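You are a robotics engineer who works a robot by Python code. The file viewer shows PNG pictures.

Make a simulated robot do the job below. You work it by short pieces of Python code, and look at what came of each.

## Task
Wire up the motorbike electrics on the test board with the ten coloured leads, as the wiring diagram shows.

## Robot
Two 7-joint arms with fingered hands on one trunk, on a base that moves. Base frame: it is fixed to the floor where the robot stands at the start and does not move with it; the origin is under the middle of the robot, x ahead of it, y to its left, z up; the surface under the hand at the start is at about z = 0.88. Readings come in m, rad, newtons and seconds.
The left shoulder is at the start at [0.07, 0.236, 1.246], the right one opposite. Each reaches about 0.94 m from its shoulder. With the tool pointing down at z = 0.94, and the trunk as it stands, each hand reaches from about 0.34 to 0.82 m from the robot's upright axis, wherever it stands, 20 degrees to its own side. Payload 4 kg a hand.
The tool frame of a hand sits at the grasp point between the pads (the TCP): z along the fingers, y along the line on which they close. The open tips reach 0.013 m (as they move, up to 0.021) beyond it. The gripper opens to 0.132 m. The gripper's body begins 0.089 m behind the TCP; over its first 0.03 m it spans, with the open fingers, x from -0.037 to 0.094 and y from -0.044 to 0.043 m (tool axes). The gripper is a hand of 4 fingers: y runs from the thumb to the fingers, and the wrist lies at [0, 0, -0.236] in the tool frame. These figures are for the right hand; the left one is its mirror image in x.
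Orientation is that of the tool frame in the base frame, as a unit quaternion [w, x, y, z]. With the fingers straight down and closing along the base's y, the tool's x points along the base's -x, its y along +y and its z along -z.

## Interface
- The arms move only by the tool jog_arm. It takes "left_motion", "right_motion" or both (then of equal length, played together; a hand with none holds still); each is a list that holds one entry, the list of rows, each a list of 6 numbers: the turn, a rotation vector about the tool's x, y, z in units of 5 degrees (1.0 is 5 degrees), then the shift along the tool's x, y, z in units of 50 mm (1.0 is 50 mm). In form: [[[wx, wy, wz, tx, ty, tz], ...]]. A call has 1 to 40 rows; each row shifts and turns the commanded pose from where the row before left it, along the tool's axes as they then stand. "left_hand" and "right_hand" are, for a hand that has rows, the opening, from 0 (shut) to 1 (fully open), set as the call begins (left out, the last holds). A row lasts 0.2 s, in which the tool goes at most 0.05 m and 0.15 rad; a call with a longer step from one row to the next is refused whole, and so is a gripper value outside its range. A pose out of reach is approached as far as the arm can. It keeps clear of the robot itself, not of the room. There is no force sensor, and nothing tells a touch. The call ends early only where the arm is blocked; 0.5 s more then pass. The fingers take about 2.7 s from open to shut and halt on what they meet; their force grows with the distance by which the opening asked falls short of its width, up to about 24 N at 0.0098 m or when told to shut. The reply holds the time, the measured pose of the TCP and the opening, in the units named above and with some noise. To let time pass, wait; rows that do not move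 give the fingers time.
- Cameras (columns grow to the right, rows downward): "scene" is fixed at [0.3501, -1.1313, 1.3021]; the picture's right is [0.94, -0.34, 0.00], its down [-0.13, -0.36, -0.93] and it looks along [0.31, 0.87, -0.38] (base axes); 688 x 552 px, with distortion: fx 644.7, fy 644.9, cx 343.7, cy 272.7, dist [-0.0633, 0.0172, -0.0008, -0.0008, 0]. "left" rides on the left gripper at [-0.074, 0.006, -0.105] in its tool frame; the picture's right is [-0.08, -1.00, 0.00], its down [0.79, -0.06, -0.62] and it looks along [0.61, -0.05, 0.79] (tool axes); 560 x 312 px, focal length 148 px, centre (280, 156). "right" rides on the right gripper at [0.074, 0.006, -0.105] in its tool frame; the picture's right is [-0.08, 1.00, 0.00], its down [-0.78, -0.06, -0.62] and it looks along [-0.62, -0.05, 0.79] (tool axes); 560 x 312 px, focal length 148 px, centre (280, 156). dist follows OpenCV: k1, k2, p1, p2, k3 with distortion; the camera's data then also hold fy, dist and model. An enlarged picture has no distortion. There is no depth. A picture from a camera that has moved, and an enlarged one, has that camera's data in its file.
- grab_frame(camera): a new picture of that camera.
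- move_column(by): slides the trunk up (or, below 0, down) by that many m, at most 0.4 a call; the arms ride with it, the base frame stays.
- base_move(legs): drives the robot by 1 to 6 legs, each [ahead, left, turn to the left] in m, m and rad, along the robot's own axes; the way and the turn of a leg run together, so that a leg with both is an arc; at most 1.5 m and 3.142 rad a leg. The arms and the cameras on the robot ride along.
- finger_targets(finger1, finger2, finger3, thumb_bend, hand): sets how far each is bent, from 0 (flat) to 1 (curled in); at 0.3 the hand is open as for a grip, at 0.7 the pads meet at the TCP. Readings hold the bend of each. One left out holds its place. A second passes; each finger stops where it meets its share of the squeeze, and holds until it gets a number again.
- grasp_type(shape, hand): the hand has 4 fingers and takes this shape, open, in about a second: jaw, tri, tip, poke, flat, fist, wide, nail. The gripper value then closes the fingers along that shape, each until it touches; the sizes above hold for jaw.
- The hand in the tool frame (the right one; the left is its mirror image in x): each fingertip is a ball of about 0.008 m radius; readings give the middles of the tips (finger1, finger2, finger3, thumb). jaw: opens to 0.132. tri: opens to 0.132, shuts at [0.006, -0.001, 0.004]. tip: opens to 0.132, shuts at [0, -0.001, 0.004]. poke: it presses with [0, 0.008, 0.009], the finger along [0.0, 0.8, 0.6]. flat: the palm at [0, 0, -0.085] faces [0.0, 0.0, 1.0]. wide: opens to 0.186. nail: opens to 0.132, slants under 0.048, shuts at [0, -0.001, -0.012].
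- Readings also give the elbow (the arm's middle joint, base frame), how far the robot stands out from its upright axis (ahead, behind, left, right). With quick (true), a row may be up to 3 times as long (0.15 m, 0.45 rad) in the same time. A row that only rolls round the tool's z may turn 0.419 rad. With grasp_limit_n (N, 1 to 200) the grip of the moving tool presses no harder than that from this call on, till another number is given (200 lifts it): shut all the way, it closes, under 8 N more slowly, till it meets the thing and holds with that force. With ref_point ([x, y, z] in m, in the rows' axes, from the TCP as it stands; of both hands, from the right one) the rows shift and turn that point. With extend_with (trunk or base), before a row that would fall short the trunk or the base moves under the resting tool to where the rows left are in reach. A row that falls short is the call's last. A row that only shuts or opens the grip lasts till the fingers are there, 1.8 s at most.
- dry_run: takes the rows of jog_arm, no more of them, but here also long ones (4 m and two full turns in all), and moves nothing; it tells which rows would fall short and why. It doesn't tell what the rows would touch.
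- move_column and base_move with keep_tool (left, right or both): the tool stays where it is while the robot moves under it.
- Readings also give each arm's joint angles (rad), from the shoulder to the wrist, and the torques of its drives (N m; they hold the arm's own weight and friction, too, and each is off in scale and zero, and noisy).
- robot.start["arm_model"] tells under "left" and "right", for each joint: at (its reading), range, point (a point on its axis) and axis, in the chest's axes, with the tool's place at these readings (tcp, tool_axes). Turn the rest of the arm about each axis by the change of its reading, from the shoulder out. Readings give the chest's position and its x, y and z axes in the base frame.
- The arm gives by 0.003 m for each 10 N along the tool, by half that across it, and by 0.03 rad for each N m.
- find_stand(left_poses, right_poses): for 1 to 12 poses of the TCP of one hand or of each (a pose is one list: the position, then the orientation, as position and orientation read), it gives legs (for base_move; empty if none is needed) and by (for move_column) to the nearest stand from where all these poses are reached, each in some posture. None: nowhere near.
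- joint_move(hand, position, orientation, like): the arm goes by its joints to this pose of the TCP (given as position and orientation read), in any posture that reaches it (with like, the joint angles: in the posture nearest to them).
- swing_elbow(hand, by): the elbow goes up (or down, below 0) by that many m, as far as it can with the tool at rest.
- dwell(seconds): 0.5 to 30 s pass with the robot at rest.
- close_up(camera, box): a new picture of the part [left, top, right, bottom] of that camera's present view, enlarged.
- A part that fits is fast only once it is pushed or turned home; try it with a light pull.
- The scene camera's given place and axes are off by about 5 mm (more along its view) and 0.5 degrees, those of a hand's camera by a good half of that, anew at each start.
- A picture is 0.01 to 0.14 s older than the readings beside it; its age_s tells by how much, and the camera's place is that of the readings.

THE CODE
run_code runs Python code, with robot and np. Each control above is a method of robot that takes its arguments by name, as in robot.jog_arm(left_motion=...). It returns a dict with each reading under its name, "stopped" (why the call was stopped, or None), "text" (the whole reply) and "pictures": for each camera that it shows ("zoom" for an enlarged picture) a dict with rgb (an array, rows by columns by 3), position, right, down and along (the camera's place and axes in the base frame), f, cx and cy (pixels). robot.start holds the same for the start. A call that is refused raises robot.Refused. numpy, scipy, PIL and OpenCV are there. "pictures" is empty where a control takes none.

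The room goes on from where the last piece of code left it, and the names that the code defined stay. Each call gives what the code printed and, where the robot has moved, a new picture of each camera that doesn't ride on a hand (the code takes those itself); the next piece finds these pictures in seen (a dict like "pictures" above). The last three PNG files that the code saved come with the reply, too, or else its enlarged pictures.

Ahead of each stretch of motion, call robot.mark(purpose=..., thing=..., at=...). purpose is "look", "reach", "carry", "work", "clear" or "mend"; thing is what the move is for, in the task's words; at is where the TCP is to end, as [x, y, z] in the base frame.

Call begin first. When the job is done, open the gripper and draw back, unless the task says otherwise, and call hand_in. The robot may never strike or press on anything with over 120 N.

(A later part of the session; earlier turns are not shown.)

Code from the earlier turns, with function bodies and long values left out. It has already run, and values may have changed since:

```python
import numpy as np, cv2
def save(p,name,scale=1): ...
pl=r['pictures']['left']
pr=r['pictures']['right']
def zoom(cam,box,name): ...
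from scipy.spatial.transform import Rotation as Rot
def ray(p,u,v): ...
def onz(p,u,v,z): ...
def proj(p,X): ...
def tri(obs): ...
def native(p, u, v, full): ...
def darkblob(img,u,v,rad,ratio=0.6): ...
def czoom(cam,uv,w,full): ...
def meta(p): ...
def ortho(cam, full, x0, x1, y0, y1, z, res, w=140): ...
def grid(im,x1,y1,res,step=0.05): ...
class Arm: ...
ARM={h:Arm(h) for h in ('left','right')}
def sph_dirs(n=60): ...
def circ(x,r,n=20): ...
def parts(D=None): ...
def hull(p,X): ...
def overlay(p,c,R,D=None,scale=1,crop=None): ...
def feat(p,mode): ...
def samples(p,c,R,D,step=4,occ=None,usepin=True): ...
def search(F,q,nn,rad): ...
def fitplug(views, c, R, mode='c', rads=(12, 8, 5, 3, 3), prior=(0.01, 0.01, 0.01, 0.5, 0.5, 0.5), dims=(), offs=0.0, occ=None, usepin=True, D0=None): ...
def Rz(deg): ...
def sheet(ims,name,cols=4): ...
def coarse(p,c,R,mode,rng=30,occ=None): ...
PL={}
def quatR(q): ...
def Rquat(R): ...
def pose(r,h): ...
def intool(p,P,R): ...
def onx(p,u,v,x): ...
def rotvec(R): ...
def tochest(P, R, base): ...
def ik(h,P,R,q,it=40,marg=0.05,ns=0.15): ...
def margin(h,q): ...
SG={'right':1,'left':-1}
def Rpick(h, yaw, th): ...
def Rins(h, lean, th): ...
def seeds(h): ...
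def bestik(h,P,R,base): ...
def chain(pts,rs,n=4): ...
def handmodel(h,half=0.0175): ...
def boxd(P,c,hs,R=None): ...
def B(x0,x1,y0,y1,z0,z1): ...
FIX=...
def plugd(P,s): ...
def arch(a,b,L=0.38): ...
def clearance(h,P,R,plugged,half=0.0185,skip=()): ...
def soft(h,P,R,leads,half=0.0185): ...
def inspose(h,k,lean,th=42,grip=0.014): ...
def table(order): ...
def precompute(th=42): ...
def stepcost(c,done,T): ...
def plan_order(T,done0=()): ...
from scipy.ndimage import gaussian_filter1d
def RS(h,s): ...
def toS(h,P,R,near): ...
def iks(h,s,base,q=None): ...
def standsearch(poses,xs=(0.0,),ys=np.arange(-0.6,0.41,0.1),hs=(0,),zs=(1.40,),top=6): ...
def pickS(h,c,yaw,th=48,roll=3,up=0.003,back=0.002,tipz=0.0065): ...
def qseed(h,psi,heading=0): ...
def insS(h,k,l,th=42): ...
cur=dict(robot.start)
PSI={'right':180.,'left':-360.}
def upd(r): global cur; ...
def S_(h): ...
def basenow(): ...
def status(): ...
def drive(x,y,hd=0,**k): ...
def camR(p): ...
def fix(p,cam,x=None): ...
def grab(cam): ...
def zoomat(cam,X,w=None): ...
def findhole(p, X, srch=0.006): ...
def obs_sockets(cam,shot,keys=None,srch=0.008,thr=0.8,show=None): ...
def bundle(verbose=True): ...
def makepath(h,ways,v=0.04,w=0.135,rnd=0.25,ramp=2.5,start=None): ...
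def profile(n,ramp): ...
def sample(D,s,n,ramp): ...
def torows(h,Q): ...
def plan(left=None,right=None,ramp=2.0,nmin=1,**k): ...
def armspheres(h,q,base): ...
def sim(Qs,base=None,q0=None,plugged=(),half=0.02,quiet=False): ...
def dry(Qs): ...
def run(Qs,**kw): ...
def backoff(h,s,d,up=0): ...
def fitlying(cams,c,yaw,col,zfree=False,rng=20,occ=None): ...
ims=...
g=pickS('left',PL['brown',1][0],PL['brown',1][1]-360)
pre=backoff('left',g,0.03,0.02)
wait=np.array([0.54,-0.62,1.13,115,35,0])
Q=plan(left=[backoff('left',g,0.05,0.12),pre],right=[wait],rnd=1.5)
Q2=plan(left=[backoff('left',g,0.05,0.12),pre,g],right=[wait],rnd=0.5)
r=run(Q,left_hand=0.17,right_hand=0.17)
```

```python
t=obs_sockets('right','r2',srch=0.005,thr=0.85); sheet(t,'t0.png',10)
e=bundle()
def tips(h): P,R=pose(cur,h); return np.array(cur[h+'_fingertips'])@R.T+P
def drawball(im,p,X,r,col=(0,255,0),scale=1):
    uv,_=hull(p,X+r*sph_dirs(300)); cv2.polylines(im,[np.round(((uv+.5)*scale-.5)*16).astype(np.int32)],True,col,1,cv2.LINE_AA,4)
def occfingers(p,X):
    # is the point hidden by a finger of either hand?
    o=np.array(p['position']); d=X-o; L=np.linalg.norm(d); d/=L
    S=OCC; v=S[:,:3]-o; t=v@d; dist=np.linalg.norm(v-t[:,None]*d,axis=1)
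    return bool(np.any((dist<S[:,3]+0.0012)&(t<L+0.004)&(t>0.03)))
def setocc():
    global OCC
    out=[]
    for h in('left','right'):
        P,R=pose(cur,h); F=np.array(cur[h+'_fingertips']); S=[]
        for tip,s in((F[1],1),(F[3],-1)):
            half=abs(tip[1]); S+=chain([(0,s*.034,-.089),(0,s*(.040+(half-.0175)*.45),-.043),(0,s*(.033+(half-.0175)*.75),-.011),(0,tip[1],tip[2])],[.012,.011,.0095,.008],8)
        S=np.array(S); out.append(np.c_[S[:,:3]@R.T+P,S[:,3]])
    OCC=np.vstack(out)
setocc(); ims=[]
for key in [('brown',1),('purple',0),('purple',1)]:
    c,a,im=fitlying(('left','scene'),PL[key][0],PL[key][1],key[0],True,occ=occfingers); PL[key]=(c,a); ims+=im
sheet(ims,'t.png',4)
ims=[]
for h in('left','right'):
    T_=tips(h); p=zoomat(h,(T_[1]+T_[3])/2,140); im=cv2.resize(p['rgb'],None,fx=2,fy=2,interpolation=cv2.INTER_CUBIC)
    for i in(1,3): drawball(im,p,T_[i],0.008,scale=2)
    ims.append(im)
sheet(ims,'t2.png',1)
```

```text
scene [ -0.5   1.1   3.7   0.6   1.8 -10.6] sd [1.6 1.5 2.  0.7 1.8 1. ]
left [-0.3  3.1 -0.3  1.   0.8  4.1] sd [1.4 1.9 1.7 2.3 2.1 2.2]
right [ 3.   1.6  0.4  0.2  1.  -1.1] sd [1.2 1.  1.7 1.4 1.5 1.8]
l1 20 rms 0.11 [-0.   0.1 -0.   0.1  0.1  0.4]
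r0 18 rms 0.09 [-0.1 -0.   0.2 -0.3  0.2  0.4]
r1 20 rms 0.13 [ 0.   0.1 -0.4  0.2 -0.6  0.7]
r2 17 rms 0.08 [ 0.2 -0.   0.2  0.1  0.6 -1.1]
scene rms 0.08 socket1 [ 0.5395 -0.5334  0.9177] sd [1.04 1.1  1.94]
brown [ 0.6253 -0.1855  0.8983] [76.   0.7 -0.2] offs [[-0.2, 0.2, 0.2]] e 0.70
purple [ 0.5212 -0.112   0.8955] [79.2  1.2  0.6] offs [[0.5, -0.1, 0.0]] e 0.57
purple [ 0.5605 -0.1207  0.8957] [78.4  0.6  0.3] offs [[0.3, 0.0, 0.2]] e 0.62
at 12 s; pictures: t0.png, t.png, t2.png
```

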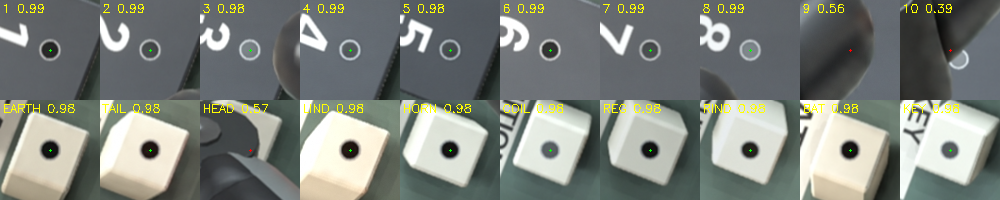

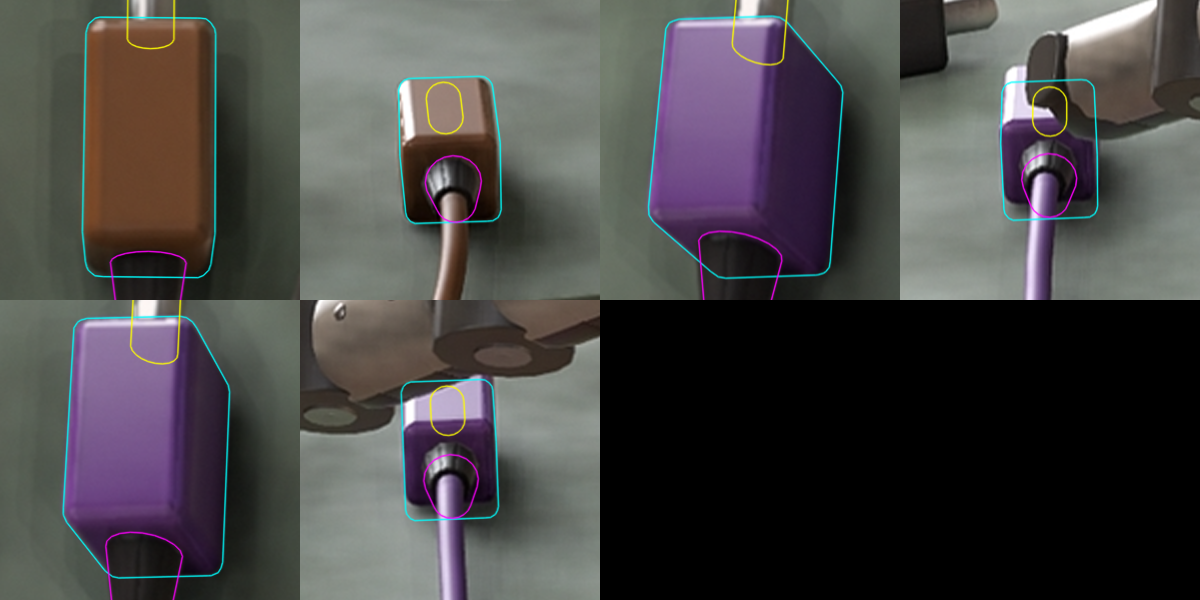

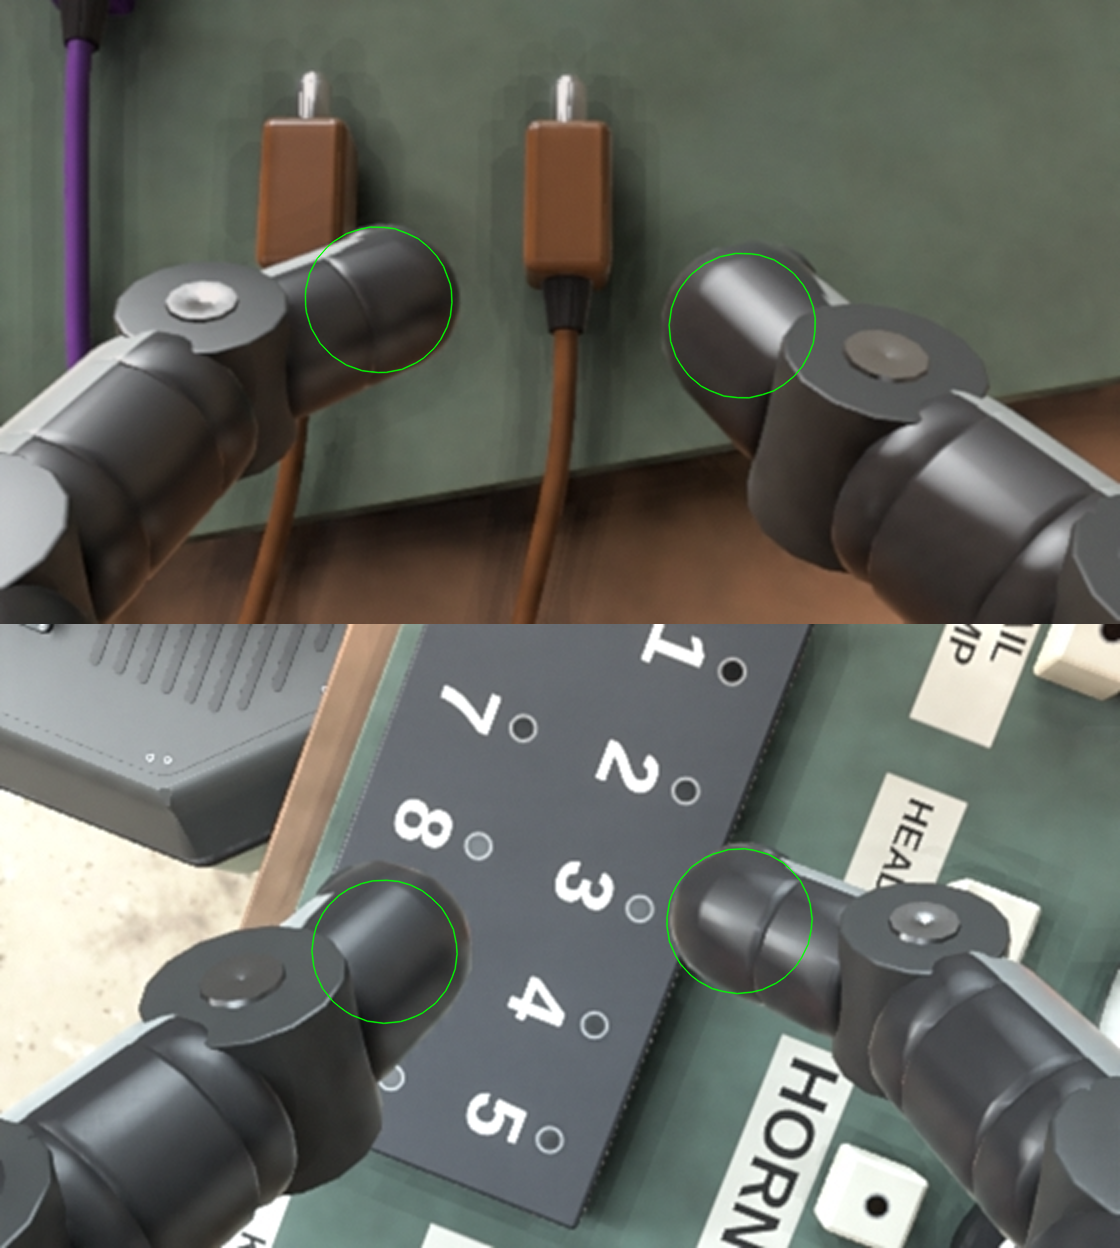

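```python
ims=[]
for h in('left','right'):
    T_=tips(h); p=zoomat('scene',(T_[1]+T_[3])/2,114); im=p['rgb'].copy()
    for i,r_ in((0,.008),(1,.008),(2,.008),(3,.009)): drawball(im,p,T_[i],r_)
    ims.append(im)
sheet(ims,'t2.png',2)
```

```text
at 12 s; pictures: t2.png
```

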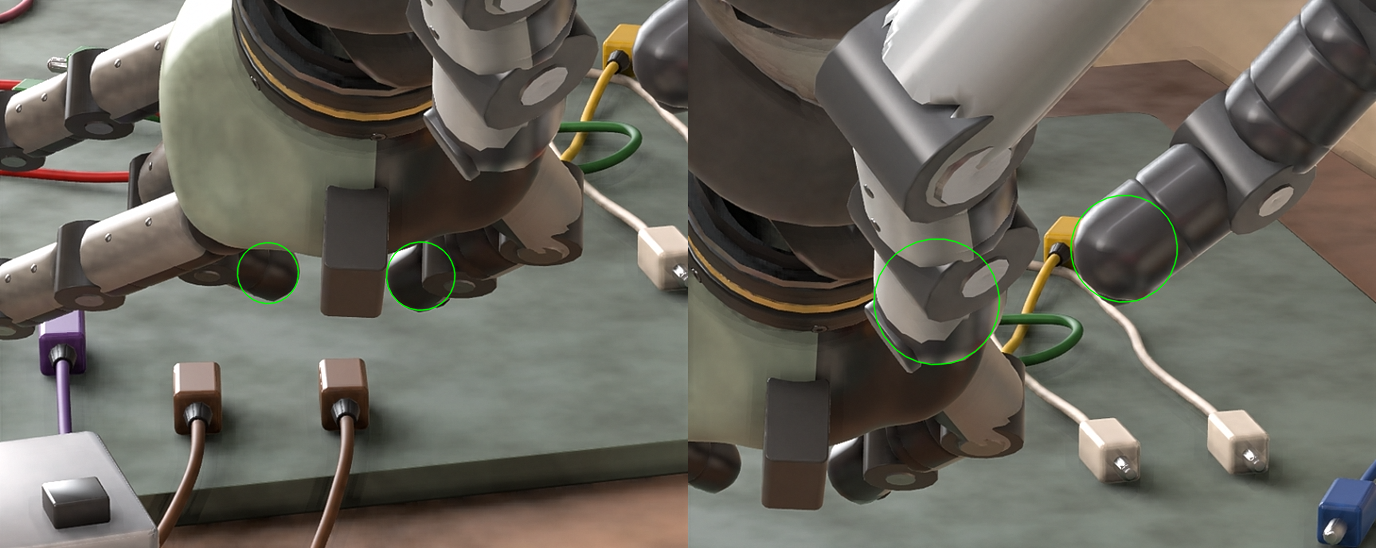

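```python
ZP=0.898
def pickS(h,c,yaw,th=48,roll=3,up=0.0025,back=0.002,tipz=0.0045):
    a=Rz(yaw)[:,0]; R=Rot.from_rotvec(a*np.radians(-roll*SG[h])).as_matrix()@Rpick(h,yaw,th)
    return toS(h,c+[0,0,up]-a*back-R@[0,-0.0008,tipz],R,yaw)
c=PL['brown',1][0].copy(); c[2]=ZP
g=pickS('left',c,75.5-360)
Q=plan(left=[backoff('left',g,0.004,0.014),backoff('left',g,0,0.003)],v=0.02); sim(Q)
r=run(Q); status(); print(tips('left'))
save(zoomat('left',c,140),'l.png',2); save(zoomat('scene',c),'z.png')
```

```text
left rows 4 joint margin [0.01 0.01 0.01 0.02 0.02 0.02] clear 0.012 bench at 4 q [ 1.19 -0.2  -2.35  0.52 -1.45 -0.26 -0.87]
arm-arm 0.080 at 0, end 0.105
left at [   0.6252   -0.1907    0.905  -287.8831   48.2571    4.295 ] err mm [ 1.9 -0.2 -1.5] deg [-0.06  0.34 -0.18] open 0.0227 t 13.0
t 13.0 base [0.0246, -0.42, -0.008] chest [0.0296, -0.423, 1.429]
left [   0.6252   -0.1907    0.905  -287.8831   48.2571    4.295 ] open 0.0227 q [ 1.23 -0.2  -2.43  0.59 -1.44 -0.18 -0.8 ]
right [  0.5388  -0.6215   1.1315 114.9658  35.2703  -0.1459] open 0.0222 q [ 1.81  0.83 -2.03  1.59 -1.04  0.73  1.98]
[[ 0.5312 -0.1582  0.9332]
 [ 0.6077 -0.1822  0.902 ]
 [ 0.5215 -0.1872  0.8996]
 [ 0.6463 -0.193   0.9012]]
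at 13 s; pictures: scene, l.png, z.png
```

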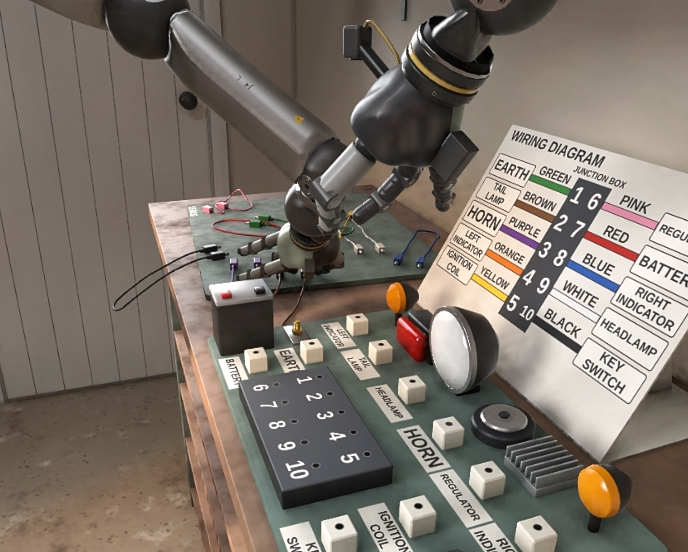

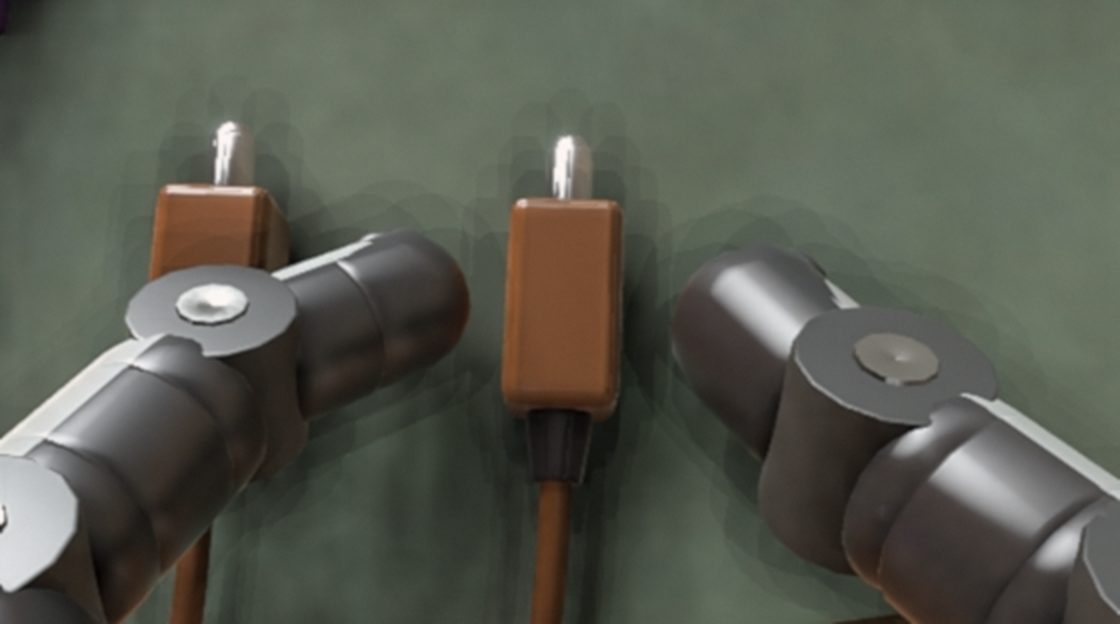

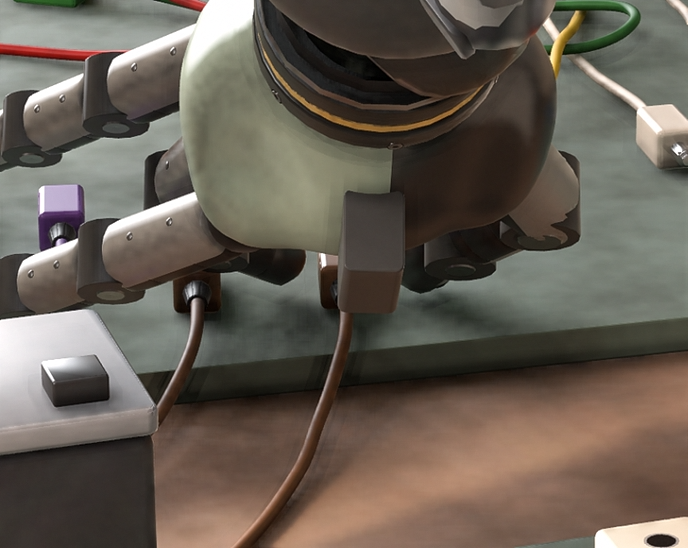

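```python
def shut(h,val=0.0,**k):
    r=upd(robot.jog_arm(**{h+'_motion':[[[0.]*6]],h+'_hand':val},**k)); print(h,'open',cur[h+'_opening'],'tips',np.array(cur[h+'_fingertips'])[[1,3]].tolist(),'t',cur['time_s']); return r
g=pickS('left',c,75.5-360,roll=3.7)
r=run(plan(left=[g],v=0.02))
shut('left'); print(tips('left'),S_('left'))
setocc()
def fitheld(h,cams,c,R,col,prior=(.004,.002,.004,.15,.3,.15),rng=0,rads=(10,7,4,3,3),usepin=True,scale=2):
    mode='i' if col in('black','white') else 'c'; V=[zoomat(k,c) for k in cams]; setocc()
    c1,R1,_,O,e=fitplug(V,c,R,mode,rads=rads,prior=prior,offs=0.0004,occ=occfingers,usepin=usepin)
    P,Rt=pose(cur,h); ct=Rt.T@(c1-P); Rp=Rt.T@R1; a=Rp[:,0]
    print(col,h,'c',c1,'axis',R1[:,0],'| in tool mm',(ct*1000).round(1),'pitch %.1f side %.1f'%(np.degrees(np.arctan2(a[2],a[0]*SG[h])),np.degrees(np.arcsin(a[1]))),'offs',np.round(np.array(O[1:])*1000,1).tolist(),'e %.2f'%e)
    return (ct,Rp),[overlay(p,c1+o,R1,scale=scale,crop=(560 if k==h else 400)) for p,o,k in zip(V,O,cams)]
HELD={}
HELD['left'],ims=fitheld('left',('left',),c,Rz(75.5),'brown'); sheet(ims,'t.png',2)
```

```text
left at [   0.6242   -0.1895    0.9044 -287.775    47.7311    4.7825] err mm [0.9 1.  0.8] deg [ 0.82 -0.14 -0.74] open 0.0239 t 15.9
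left open 0.0102 tips [[-0.0004, 0.0086, 0.0044], [0.0001, -0.0155, 0.0028]] t 17.2
[[ 0.535  -0.1566  0.9315]
 [ 0.6169 -0.1841  0.9018]
 [ 0.5232 -0.1862  0.8984]
 [ 0.6399 -0.1915  0.9012]] [   0.6245   -0.1897    0.904  -287.9239   47.7511    4.9452]
brown left c [ 0.6249 -0.1879  0.9027] axis [0.1621 0.9713 0.1742] | in tool mm [-0.3 -0.   2.3] pitch 38.1 side 5.3 offs [] e 0.53
at 17 s; pictures: scene, t.png
```

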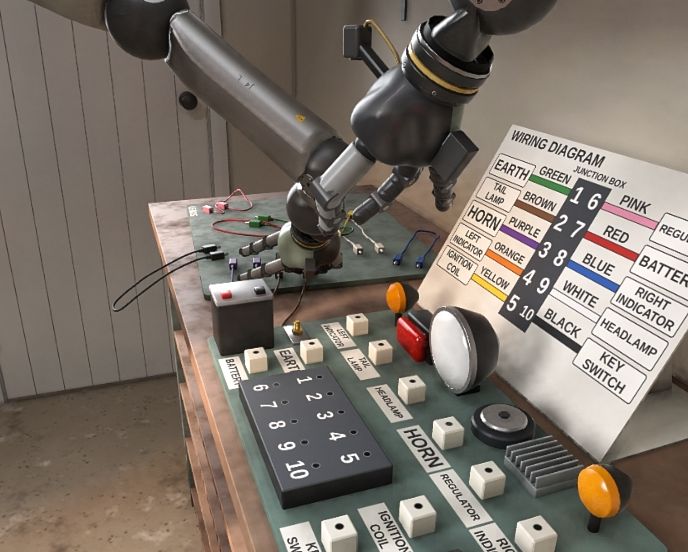

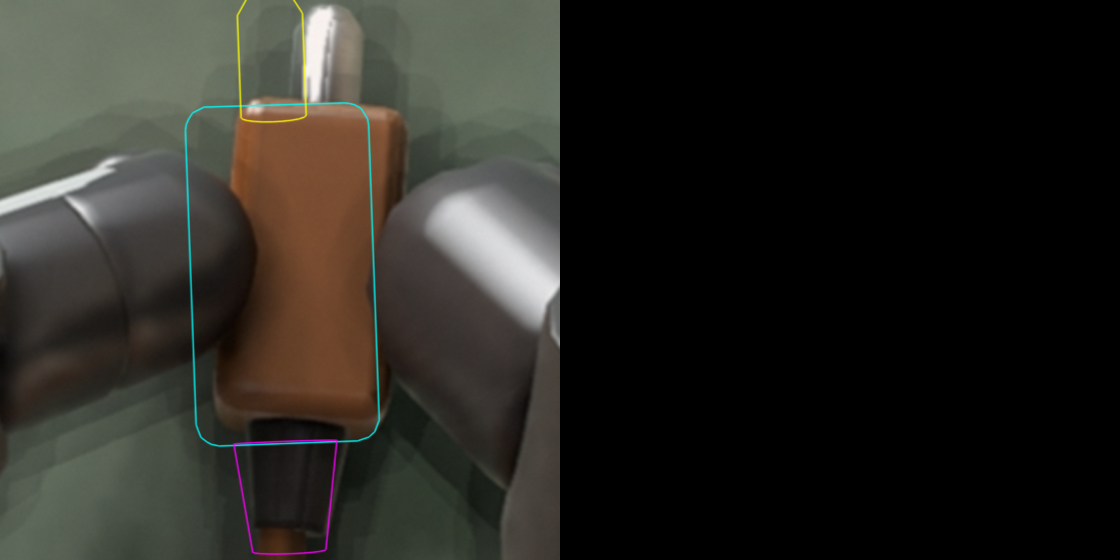

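```python
def heldguess(h,th=48,up=0.003,back=0.002):
    P,R=pose(cur,h); F=np.array(cur[h+'_fingertips']); m=(F[1]+F[3])/2+[0,0.0005,0]; m[0]=0
    Rp=Rpick(h,0,th).T; d=F[1]-F[3]; 
    return m+Rp@[back,0,-up],Rp
def heldworld(h,H=None):
    ct,Rp=H or HELD[h]; P,R=pose(cur,h); return P+R@ct,R@Rp
HELD['left'],ims=fitheld('left',('left',),*heldworld('left',heldguess('left')),'brown',rads=(14,10,7,4,3)); 
HELD['left'],im2=fitheld('left',('left','scene'),*heldworld('left'),'brown',rads=(4,3)); sheet(ims+im2,'t.png',2)
```

```text
brown left c [ 0.6264 -0.1869  0.8947] axis [0.307  0.9517 0.0026] | in tool mm [ 4.7 -1.7  8.5] pitch 47.5 side -3.6 offs [] e 0.63
brown left c [ 0.6265 -0.1868  0.8946] axis [0.3056 0.9522 0.0025] | in tool mm [ 4.7 -1.8  8.7] pitch 47.5 side -3.5 offs [[0.2, -0.0, 0.0]] e 0.57
at 19 s; pictures: t.png
```

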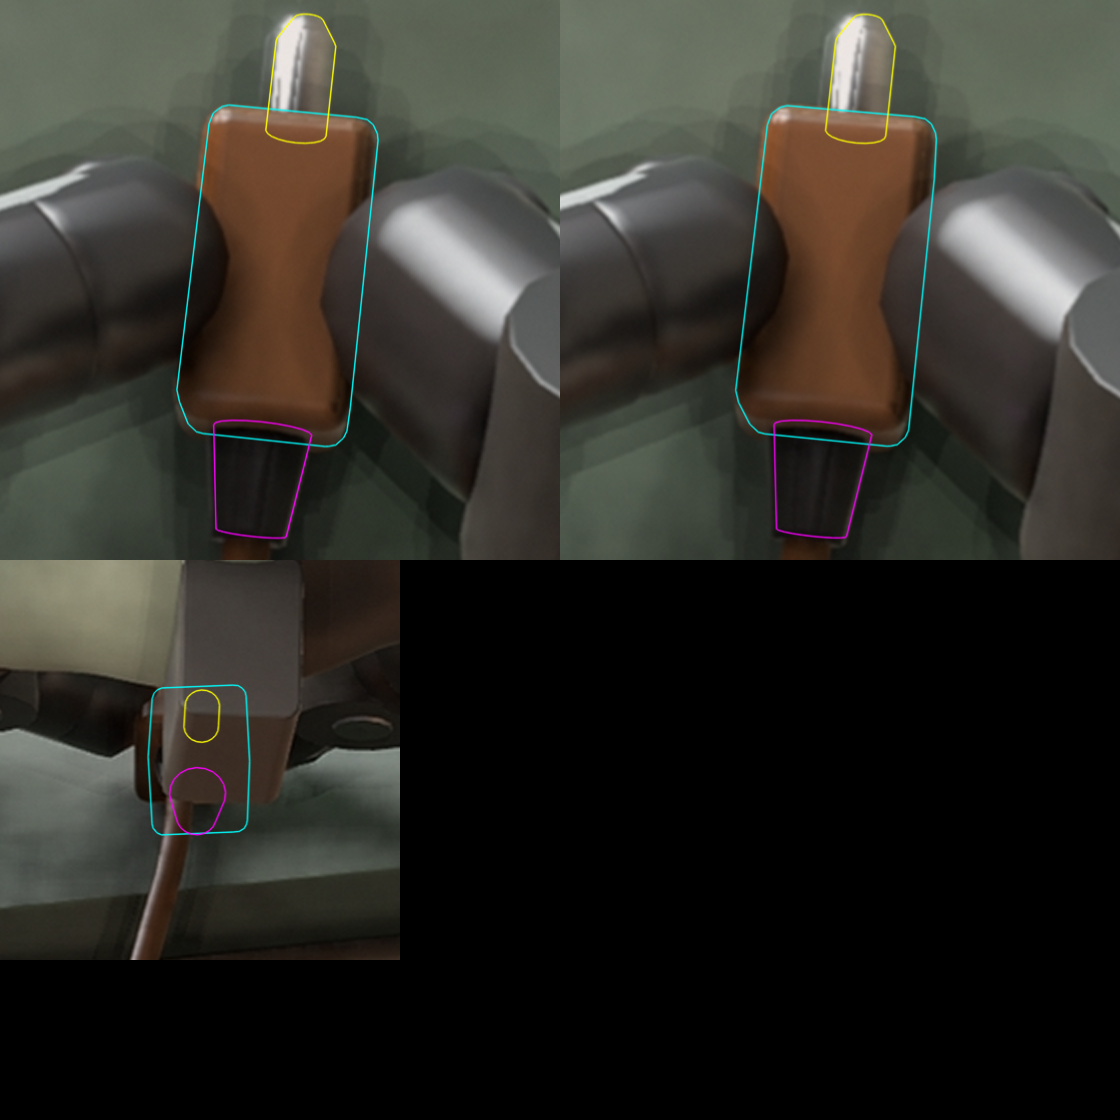

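```python
robot.mark(purpose='carry',thing='brown lead, first plug',at=[0.63,-0.18,0.94])
s=S_('left'); s2=s.copy(); s2[:3]+=[0.005,0.005,0.035]
r=run(plan(left=[s2],v=0.02)); print(cur['left_fingertips'],cur['left_bend'])
HELD['left'],ims=fitheld('left',('left',),*heldworld('left'),'brown',rads=(14,10,7,4,3)); 
p=zoomat('scene',heldworld('left')[0]); p2=zoomat('right',heldworld('left')[0])
sheet(ims+[overlay(p,*heldworld('left'),scale=2,crop=560),overlay(p2,*heldworld('left'),scale=3,crop=560)],'t.png',2)
```

```text
left at [   0.6275   -0.184     0.939  -288.3373   47.5856    5.2768] err mm [-2.   0.7 -0. ] deg [-0.41 -0.17  0.33] open 0.0097 t 20.3
[[-0.0231, 0.0863, 0.0005], [-0.0003, 0.0092, 0.0054], [0.0224, 0.0759, 0.0034], [0.0001, -0.0155, 0.0028]] [0.17, 0.69, 0.27, 0.65]
brown left c [ 0.6315 -0.1785  0.9266] axis [ 0.1842  0.8365 -0.5161] | in tool mm [ 4.8 -3.3 12.9] pitch 78.8 side -0.1 offs [] e 0.77
at 20 s; pictures: scene, t.png
```

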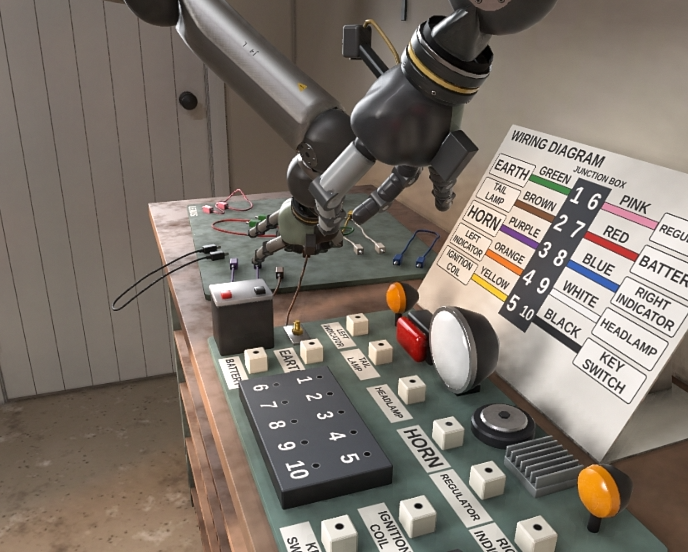

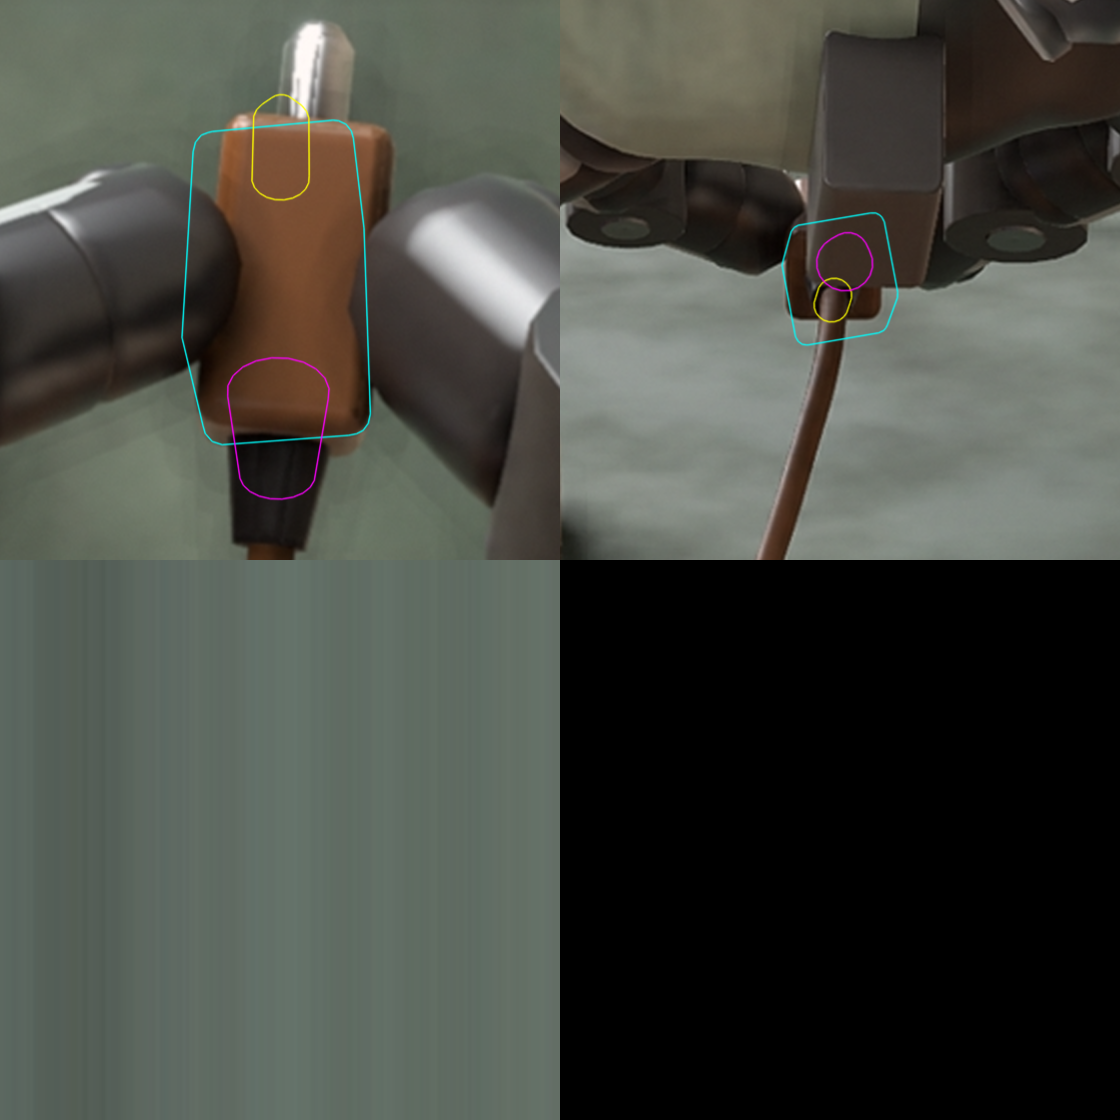

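```python
def handzoom(h,w=93):
    P,R=pose(cur,h); return zoomat(h,P+R@[SG[h]*0.002,-0.002,0.008],w)
def fitheld(h,cams,H,col,prior=(.004,.002,.004,.15,.2,.15),rng=36,rads=(7,5,4,3,3),usepin=True,scale=2,store=True):
    mode='i' if col in('black','white') else 'c'; setocc(); c,R=heldworld(h,H)
    V=[handzoom(h) if k==h else zoomat(k,c) for k in cams]
    if rng:
        uv=coarse(V[0],c,R,mode,rng,occfingers); o,d=ray(V[0],*uv); c=o+d*np.linalg.norm(c-o)
    c1,R1,_,O,e=fitplug(V,c,R,mode,rads=rads,prior=prior,offs=0.0004,occ=occfingers,usepin=usepin)
    P,Rt=pose(cur,h); ct=Rt.T@(c1-P); Rp=Rt.T@R1; a=Rp[:,0]
    print(col,h,'c',c1,'axis',R1[:,0],'| in tool mm',(ct*1000).round(1),'pitch %.1f side %.1f'%(np.degrees(np.arctan2(a[2],a[0]*SG[h])),np.degrees(np.arcsin(a[1]))),'offs',np.round(np.array(O[1:])*1000,1).tolist(),'e %.2f'%e)
    if store: HELD[h]=(ct,Rp)
    return [overlay(p,c1+o,R1,scale=scale,crop=560) for p,o,k in zip(V,O,cams)]
ims=fitheld('left',('left',),heldguess('left'),'brown'); sheet(ims,'t.png',1)
print(robot.grab_frame(camera='left')['text']); save(grab('left'),'l.png',2)
```

```text
brown left c [ 0.6329 -0.18    0.9285] axis [0.299  0.9542 0.0059] | in tool mm [ 4.  -4.8 10.7] pitch 47.2 side -2.9 offs [] e 0.63
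taken
at 20 s; pictures: t.png, l.png
```

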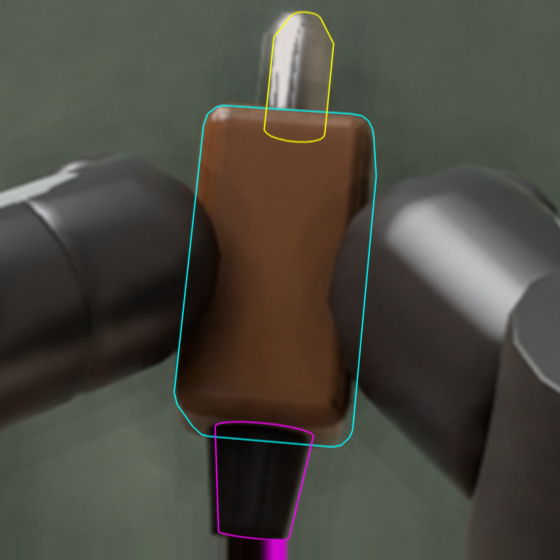

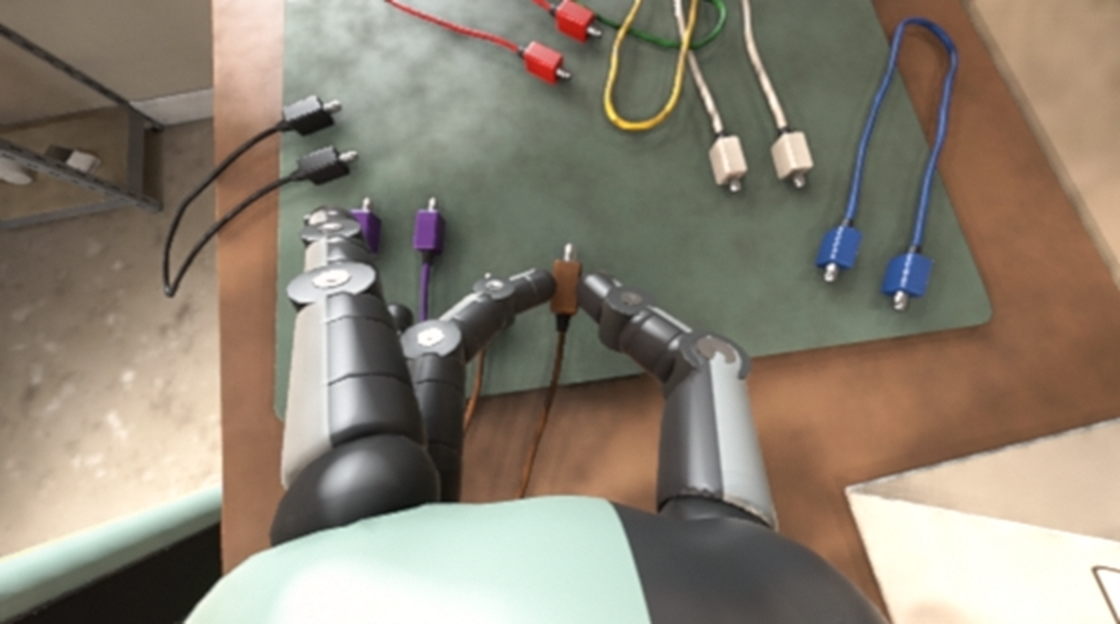

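```python
c0=PL['brown',0][0].copy(); c0[2]=ZP
g=pickS('right',c0,76.5,roll=4)
lw=np.array([0.73,-0.09,0.99,-275,0,0])
Q=plan(left=[lw]); sim(Q); dry(Q); q1=sim(Q,quiet=True)
pre=backoff('right',g,0.03,0.025)
Q2=plan(left=[lw],right=[[0.545,-0.5,1.11,100,42,0],backoff('right',g,0.06,0.08),pre],rnd=1.2)
Q2['left']=np.vstack([Q['left'],np.tile(Q['left'][-1],(len(Q2['right'])-len(Q['left']),1))])
sim(Q2); dry(Q2)
```

```text
left rows 9 joint margin [0.01 0.01 0.04 0.09 0.14 0.18 0.2  0.22 0.2  0.12 0.12] clear 0.045 bench at 0 q [ 1.46  0.2  -2.44  0.37 -1.02  0.75 -1.2 ]
arm-arm 0.104 at 0, end 0.393
dry: every row is in reach
left fingertips at the last pose, as now bent (base frame): [[0.646, -0.059, 0.988], [0.721, -0.089, 0.984], [0.651, -0.106, 0.985], [0.746, -0.091, 0.986]]
left rows 15 joint margin [0.01 0.01 0.04 0.09 0.14 0.18 0.2  0.22 0.2  0.12 0.12 0.12 0.11 0.11 0.11 0.11 0.11] clear 0.045 bench at 0 q [ 1.48  0.21 -2.45  0.42 -1.    0.75 -1.17]
right rows 15 joint margin [0.4  0.4  0.44 0.51 0.57 0.57 0.5  0.45 0.42 0.4  0.39 0.41 0.46 0.54 0.52 0.5  0.5 ] clear 0.053 bat at 15 q [ 0.88  0.09 -1.37  1.18 -0.57 -0.22  2.34]
arm-arm 0.100 at 14, end 0.101
dry: every row is in reach
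left fingertips at the last pose, as now bent (base frame): [[0.646, -0.059, 0.988], [0.721, -0.089, 0.984], [0.651, -0.106, 0.985], [0.746, -0.091, 0.986]]
right fingertips at the last pose, as now bent (base frame): [[0.681, -0.22, 0.978], [0.6, -0.204, 0.944], [0.676, -0.251, 0.944], [0.561, -0.196, 0.942]]
at 20 s; pictures: scene
```

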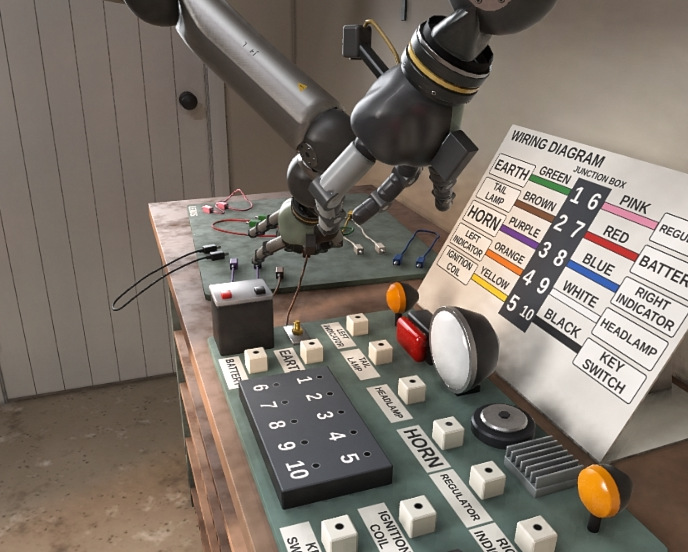

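```python
robot.mark(purpose='carry',thing='brown lead, first plug',at=[0.72,-0.10,0.99])
lw=np.array([0.72,-0.10,0.99,-275,0,0])
Q=plan(left=[lw],right=[[0.545,-0.5,1.11,100,42,0]],v=0.03,w=0.11); sim(Q)
r=run(Q); print(cur['left_fingertips'],cur['left_bend'],cur['right_bend'])
ims=fitheld('left',('left',),HELD['left'],'brown'); 
ims+=fitheld('left',('left','scene'),HELD['left'],'brown',rng=0); sheet(ims,'t.png',3)
save(grab('right'),'r.png',2); save(zoomat('scene',np.array([0.63,-0.2,0.93]),200),'z.png')
```

```text
left rows 10 joint margin [0.01 0.01 0.03 0.07 0.11 0.15 0.18 0.2  0.22 0.24 0.28 0.28] clear 0.045 bench at 0 q [ 1.44  0.23 -2.16  0.37 -1.19  0.52 -1.37]
right rows 10 joint margin [0.4  0.39 0.4  0.42 0.44 0.46 0.48 0.5  0.52 0.53 0.53 0.53] clear 0.103 head at 10 q [ 1.44  0.79 -1.62  1.68 -0.94  0.44  2.37]
arm-arm 0.104 at 0, end 0.317
left at [   0.7184   -0.0987    0.9876 -274.7821   -0.0776   -0.0843] err mm [-1.6  1.3 -2.4] deg [ 0.22 -0.08 -0.08] open 0.0102 t 23.4
right at [  0.5461  -0.4988   1.1091 100.0412  42.0089  -0.118 ] err mm [ 1.1  1.2 -0.9] deg [ 0.04  0.01 -0.12] open 0.0223 t 23.4
[[-0.0232, 0.0867, -0.0004], [-0.0003, 0.0092, 0.0054], [0.0234, 0.0771, 0.003], [0.0001, -0.0155, 0.0028]] [0.16, 0.69, 0.27, 0.66] [0.01, 0.63, 0.01, 0.63]
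brown left c [ 0.7241 -0.1046  0.9794] axis [ 0.1597  0.669  -0.7259] | in tool mm [ 5.4 -6.2  8.2] pitch 46.8 side -5.9 offs [] e 0.53
brown left c [ 0.7242 -0.1052  0.9787] axis [ 0.1563  0.6424 -0.7503] | in tool mm [ 6.  -6.3  8.9] pitch 48.9 side -5.8 offs [[0.2, -0.1, 0.0]] e 0.56
at 24 s; pictures: scene, t.png, r.png, z.png
```

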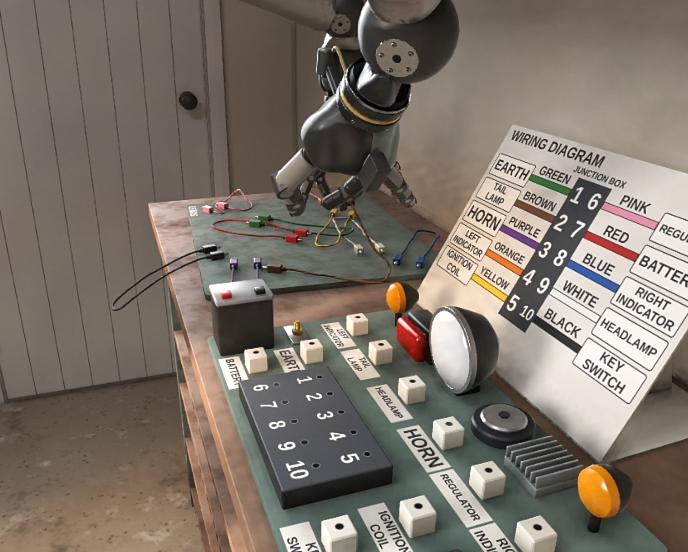

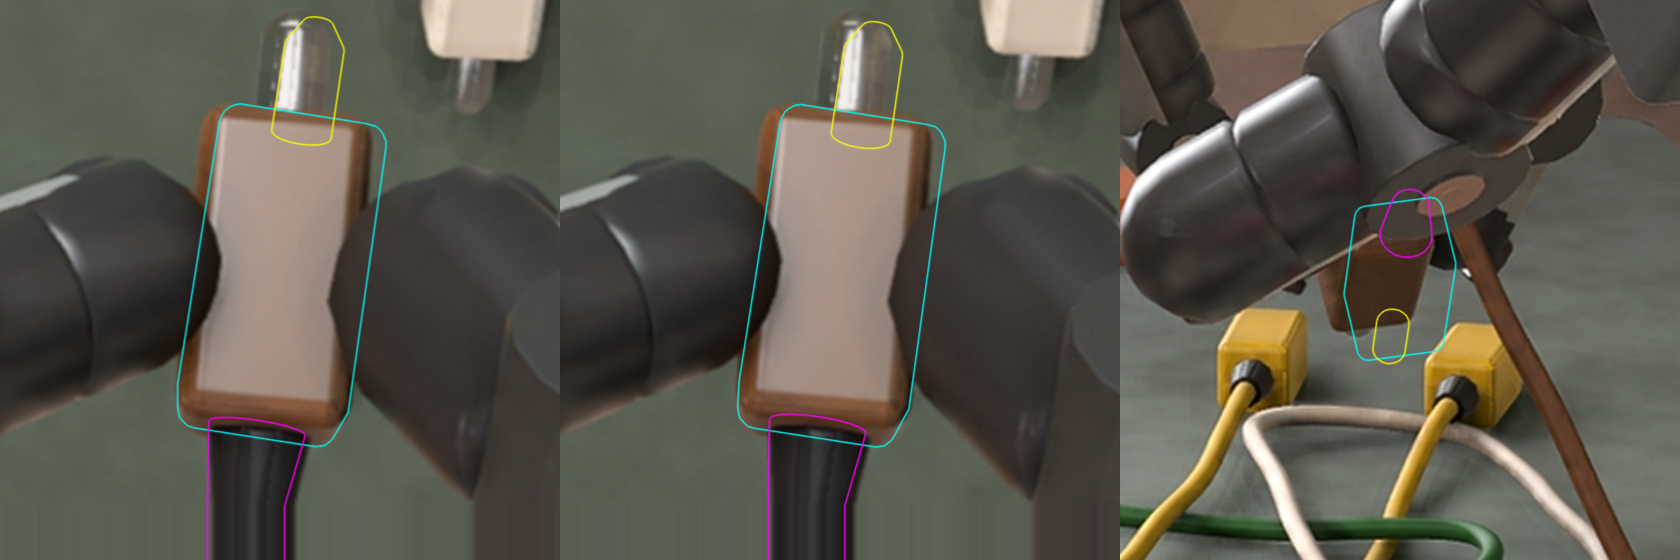

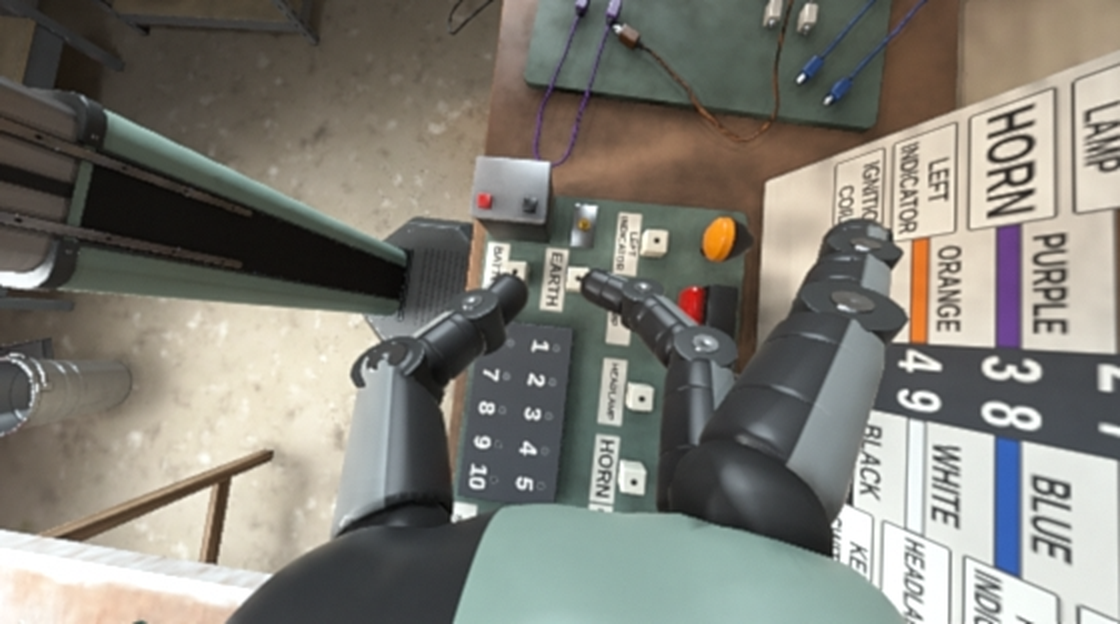

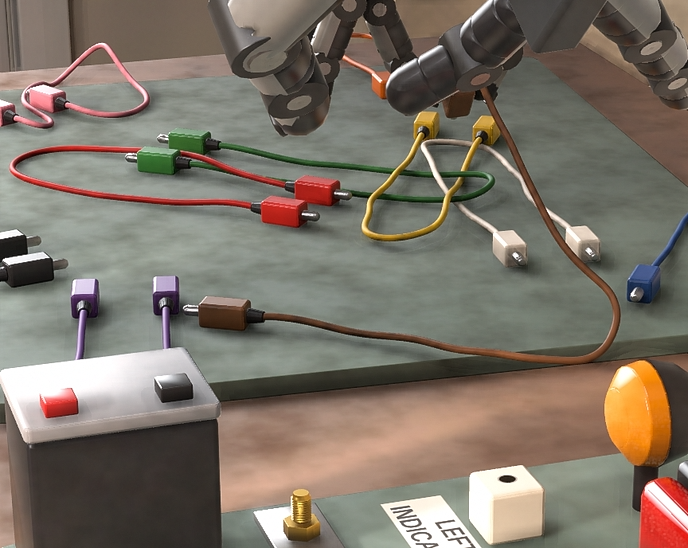

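```python
for h in('left','right'):
    p=robot.grab_frame(camera=h)['pictures'][h]; q=intool(p,*pose(cur,h)); print(h,q['position'],q['along'],q['right'])
    q=intool({'left':pl,'right':pr}[h],*pose(robot.start,h)); print(' start',q['position'],q['along'],q['right'])
print(r['pictures'].keys())
for h in r['pictures']:
    if h!='scene': q=intool(r['pictures'][h],*pose(cur,h)); print('with reply',h,q['position'],q['along'],q['right'])
setocc()
p=zoomat('right',np.array([0.58,-0.16,ZP])); save(p,'r.png'); 
ims=fitheld('left',('left','scene'),heldguess('left'),'brown',rng=36,store=False); sheet(ims,'t.png',3)
print(onz(zoomat('scene',np.array([0.63,-0.2,0.93]),200),225,312,ZP))
```

```text
left [-0.074   0.0028 -0.1071] [ 0.6158 -0.0457  0.7866] [-0.0753 -0.9972  0.0009]
 start [-0.0742  0.0062 -0.1054] [ 0.6148 -0.0476  0.7873] [-0.0773 -0.997   0.    ]
right [ 0.0733  0.0054 -0.1065] [-0.6147 -0.0478  0.7874] [-0.0797  0.9968 -0.0017]
 start [ 0.0739  0.006  -0.1064] [-0.6153 -0.0479  0.787 ] [-0.0781  0.997  -0.0004]
dict_keys([])
brown left c [ 0.7229 -0.103   0.9817] axis [ 0.0422  0.7534 -0.6562] | in tool mm [ 4.  -4.8  5.9] pitch 40.9 side 1.2 offs [[-0.2, 0.1, 0.0]] e 0.57
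[ 0.5834 -0.1515  0.898 ]
at 24 s; pictures: r.png, t.png
```

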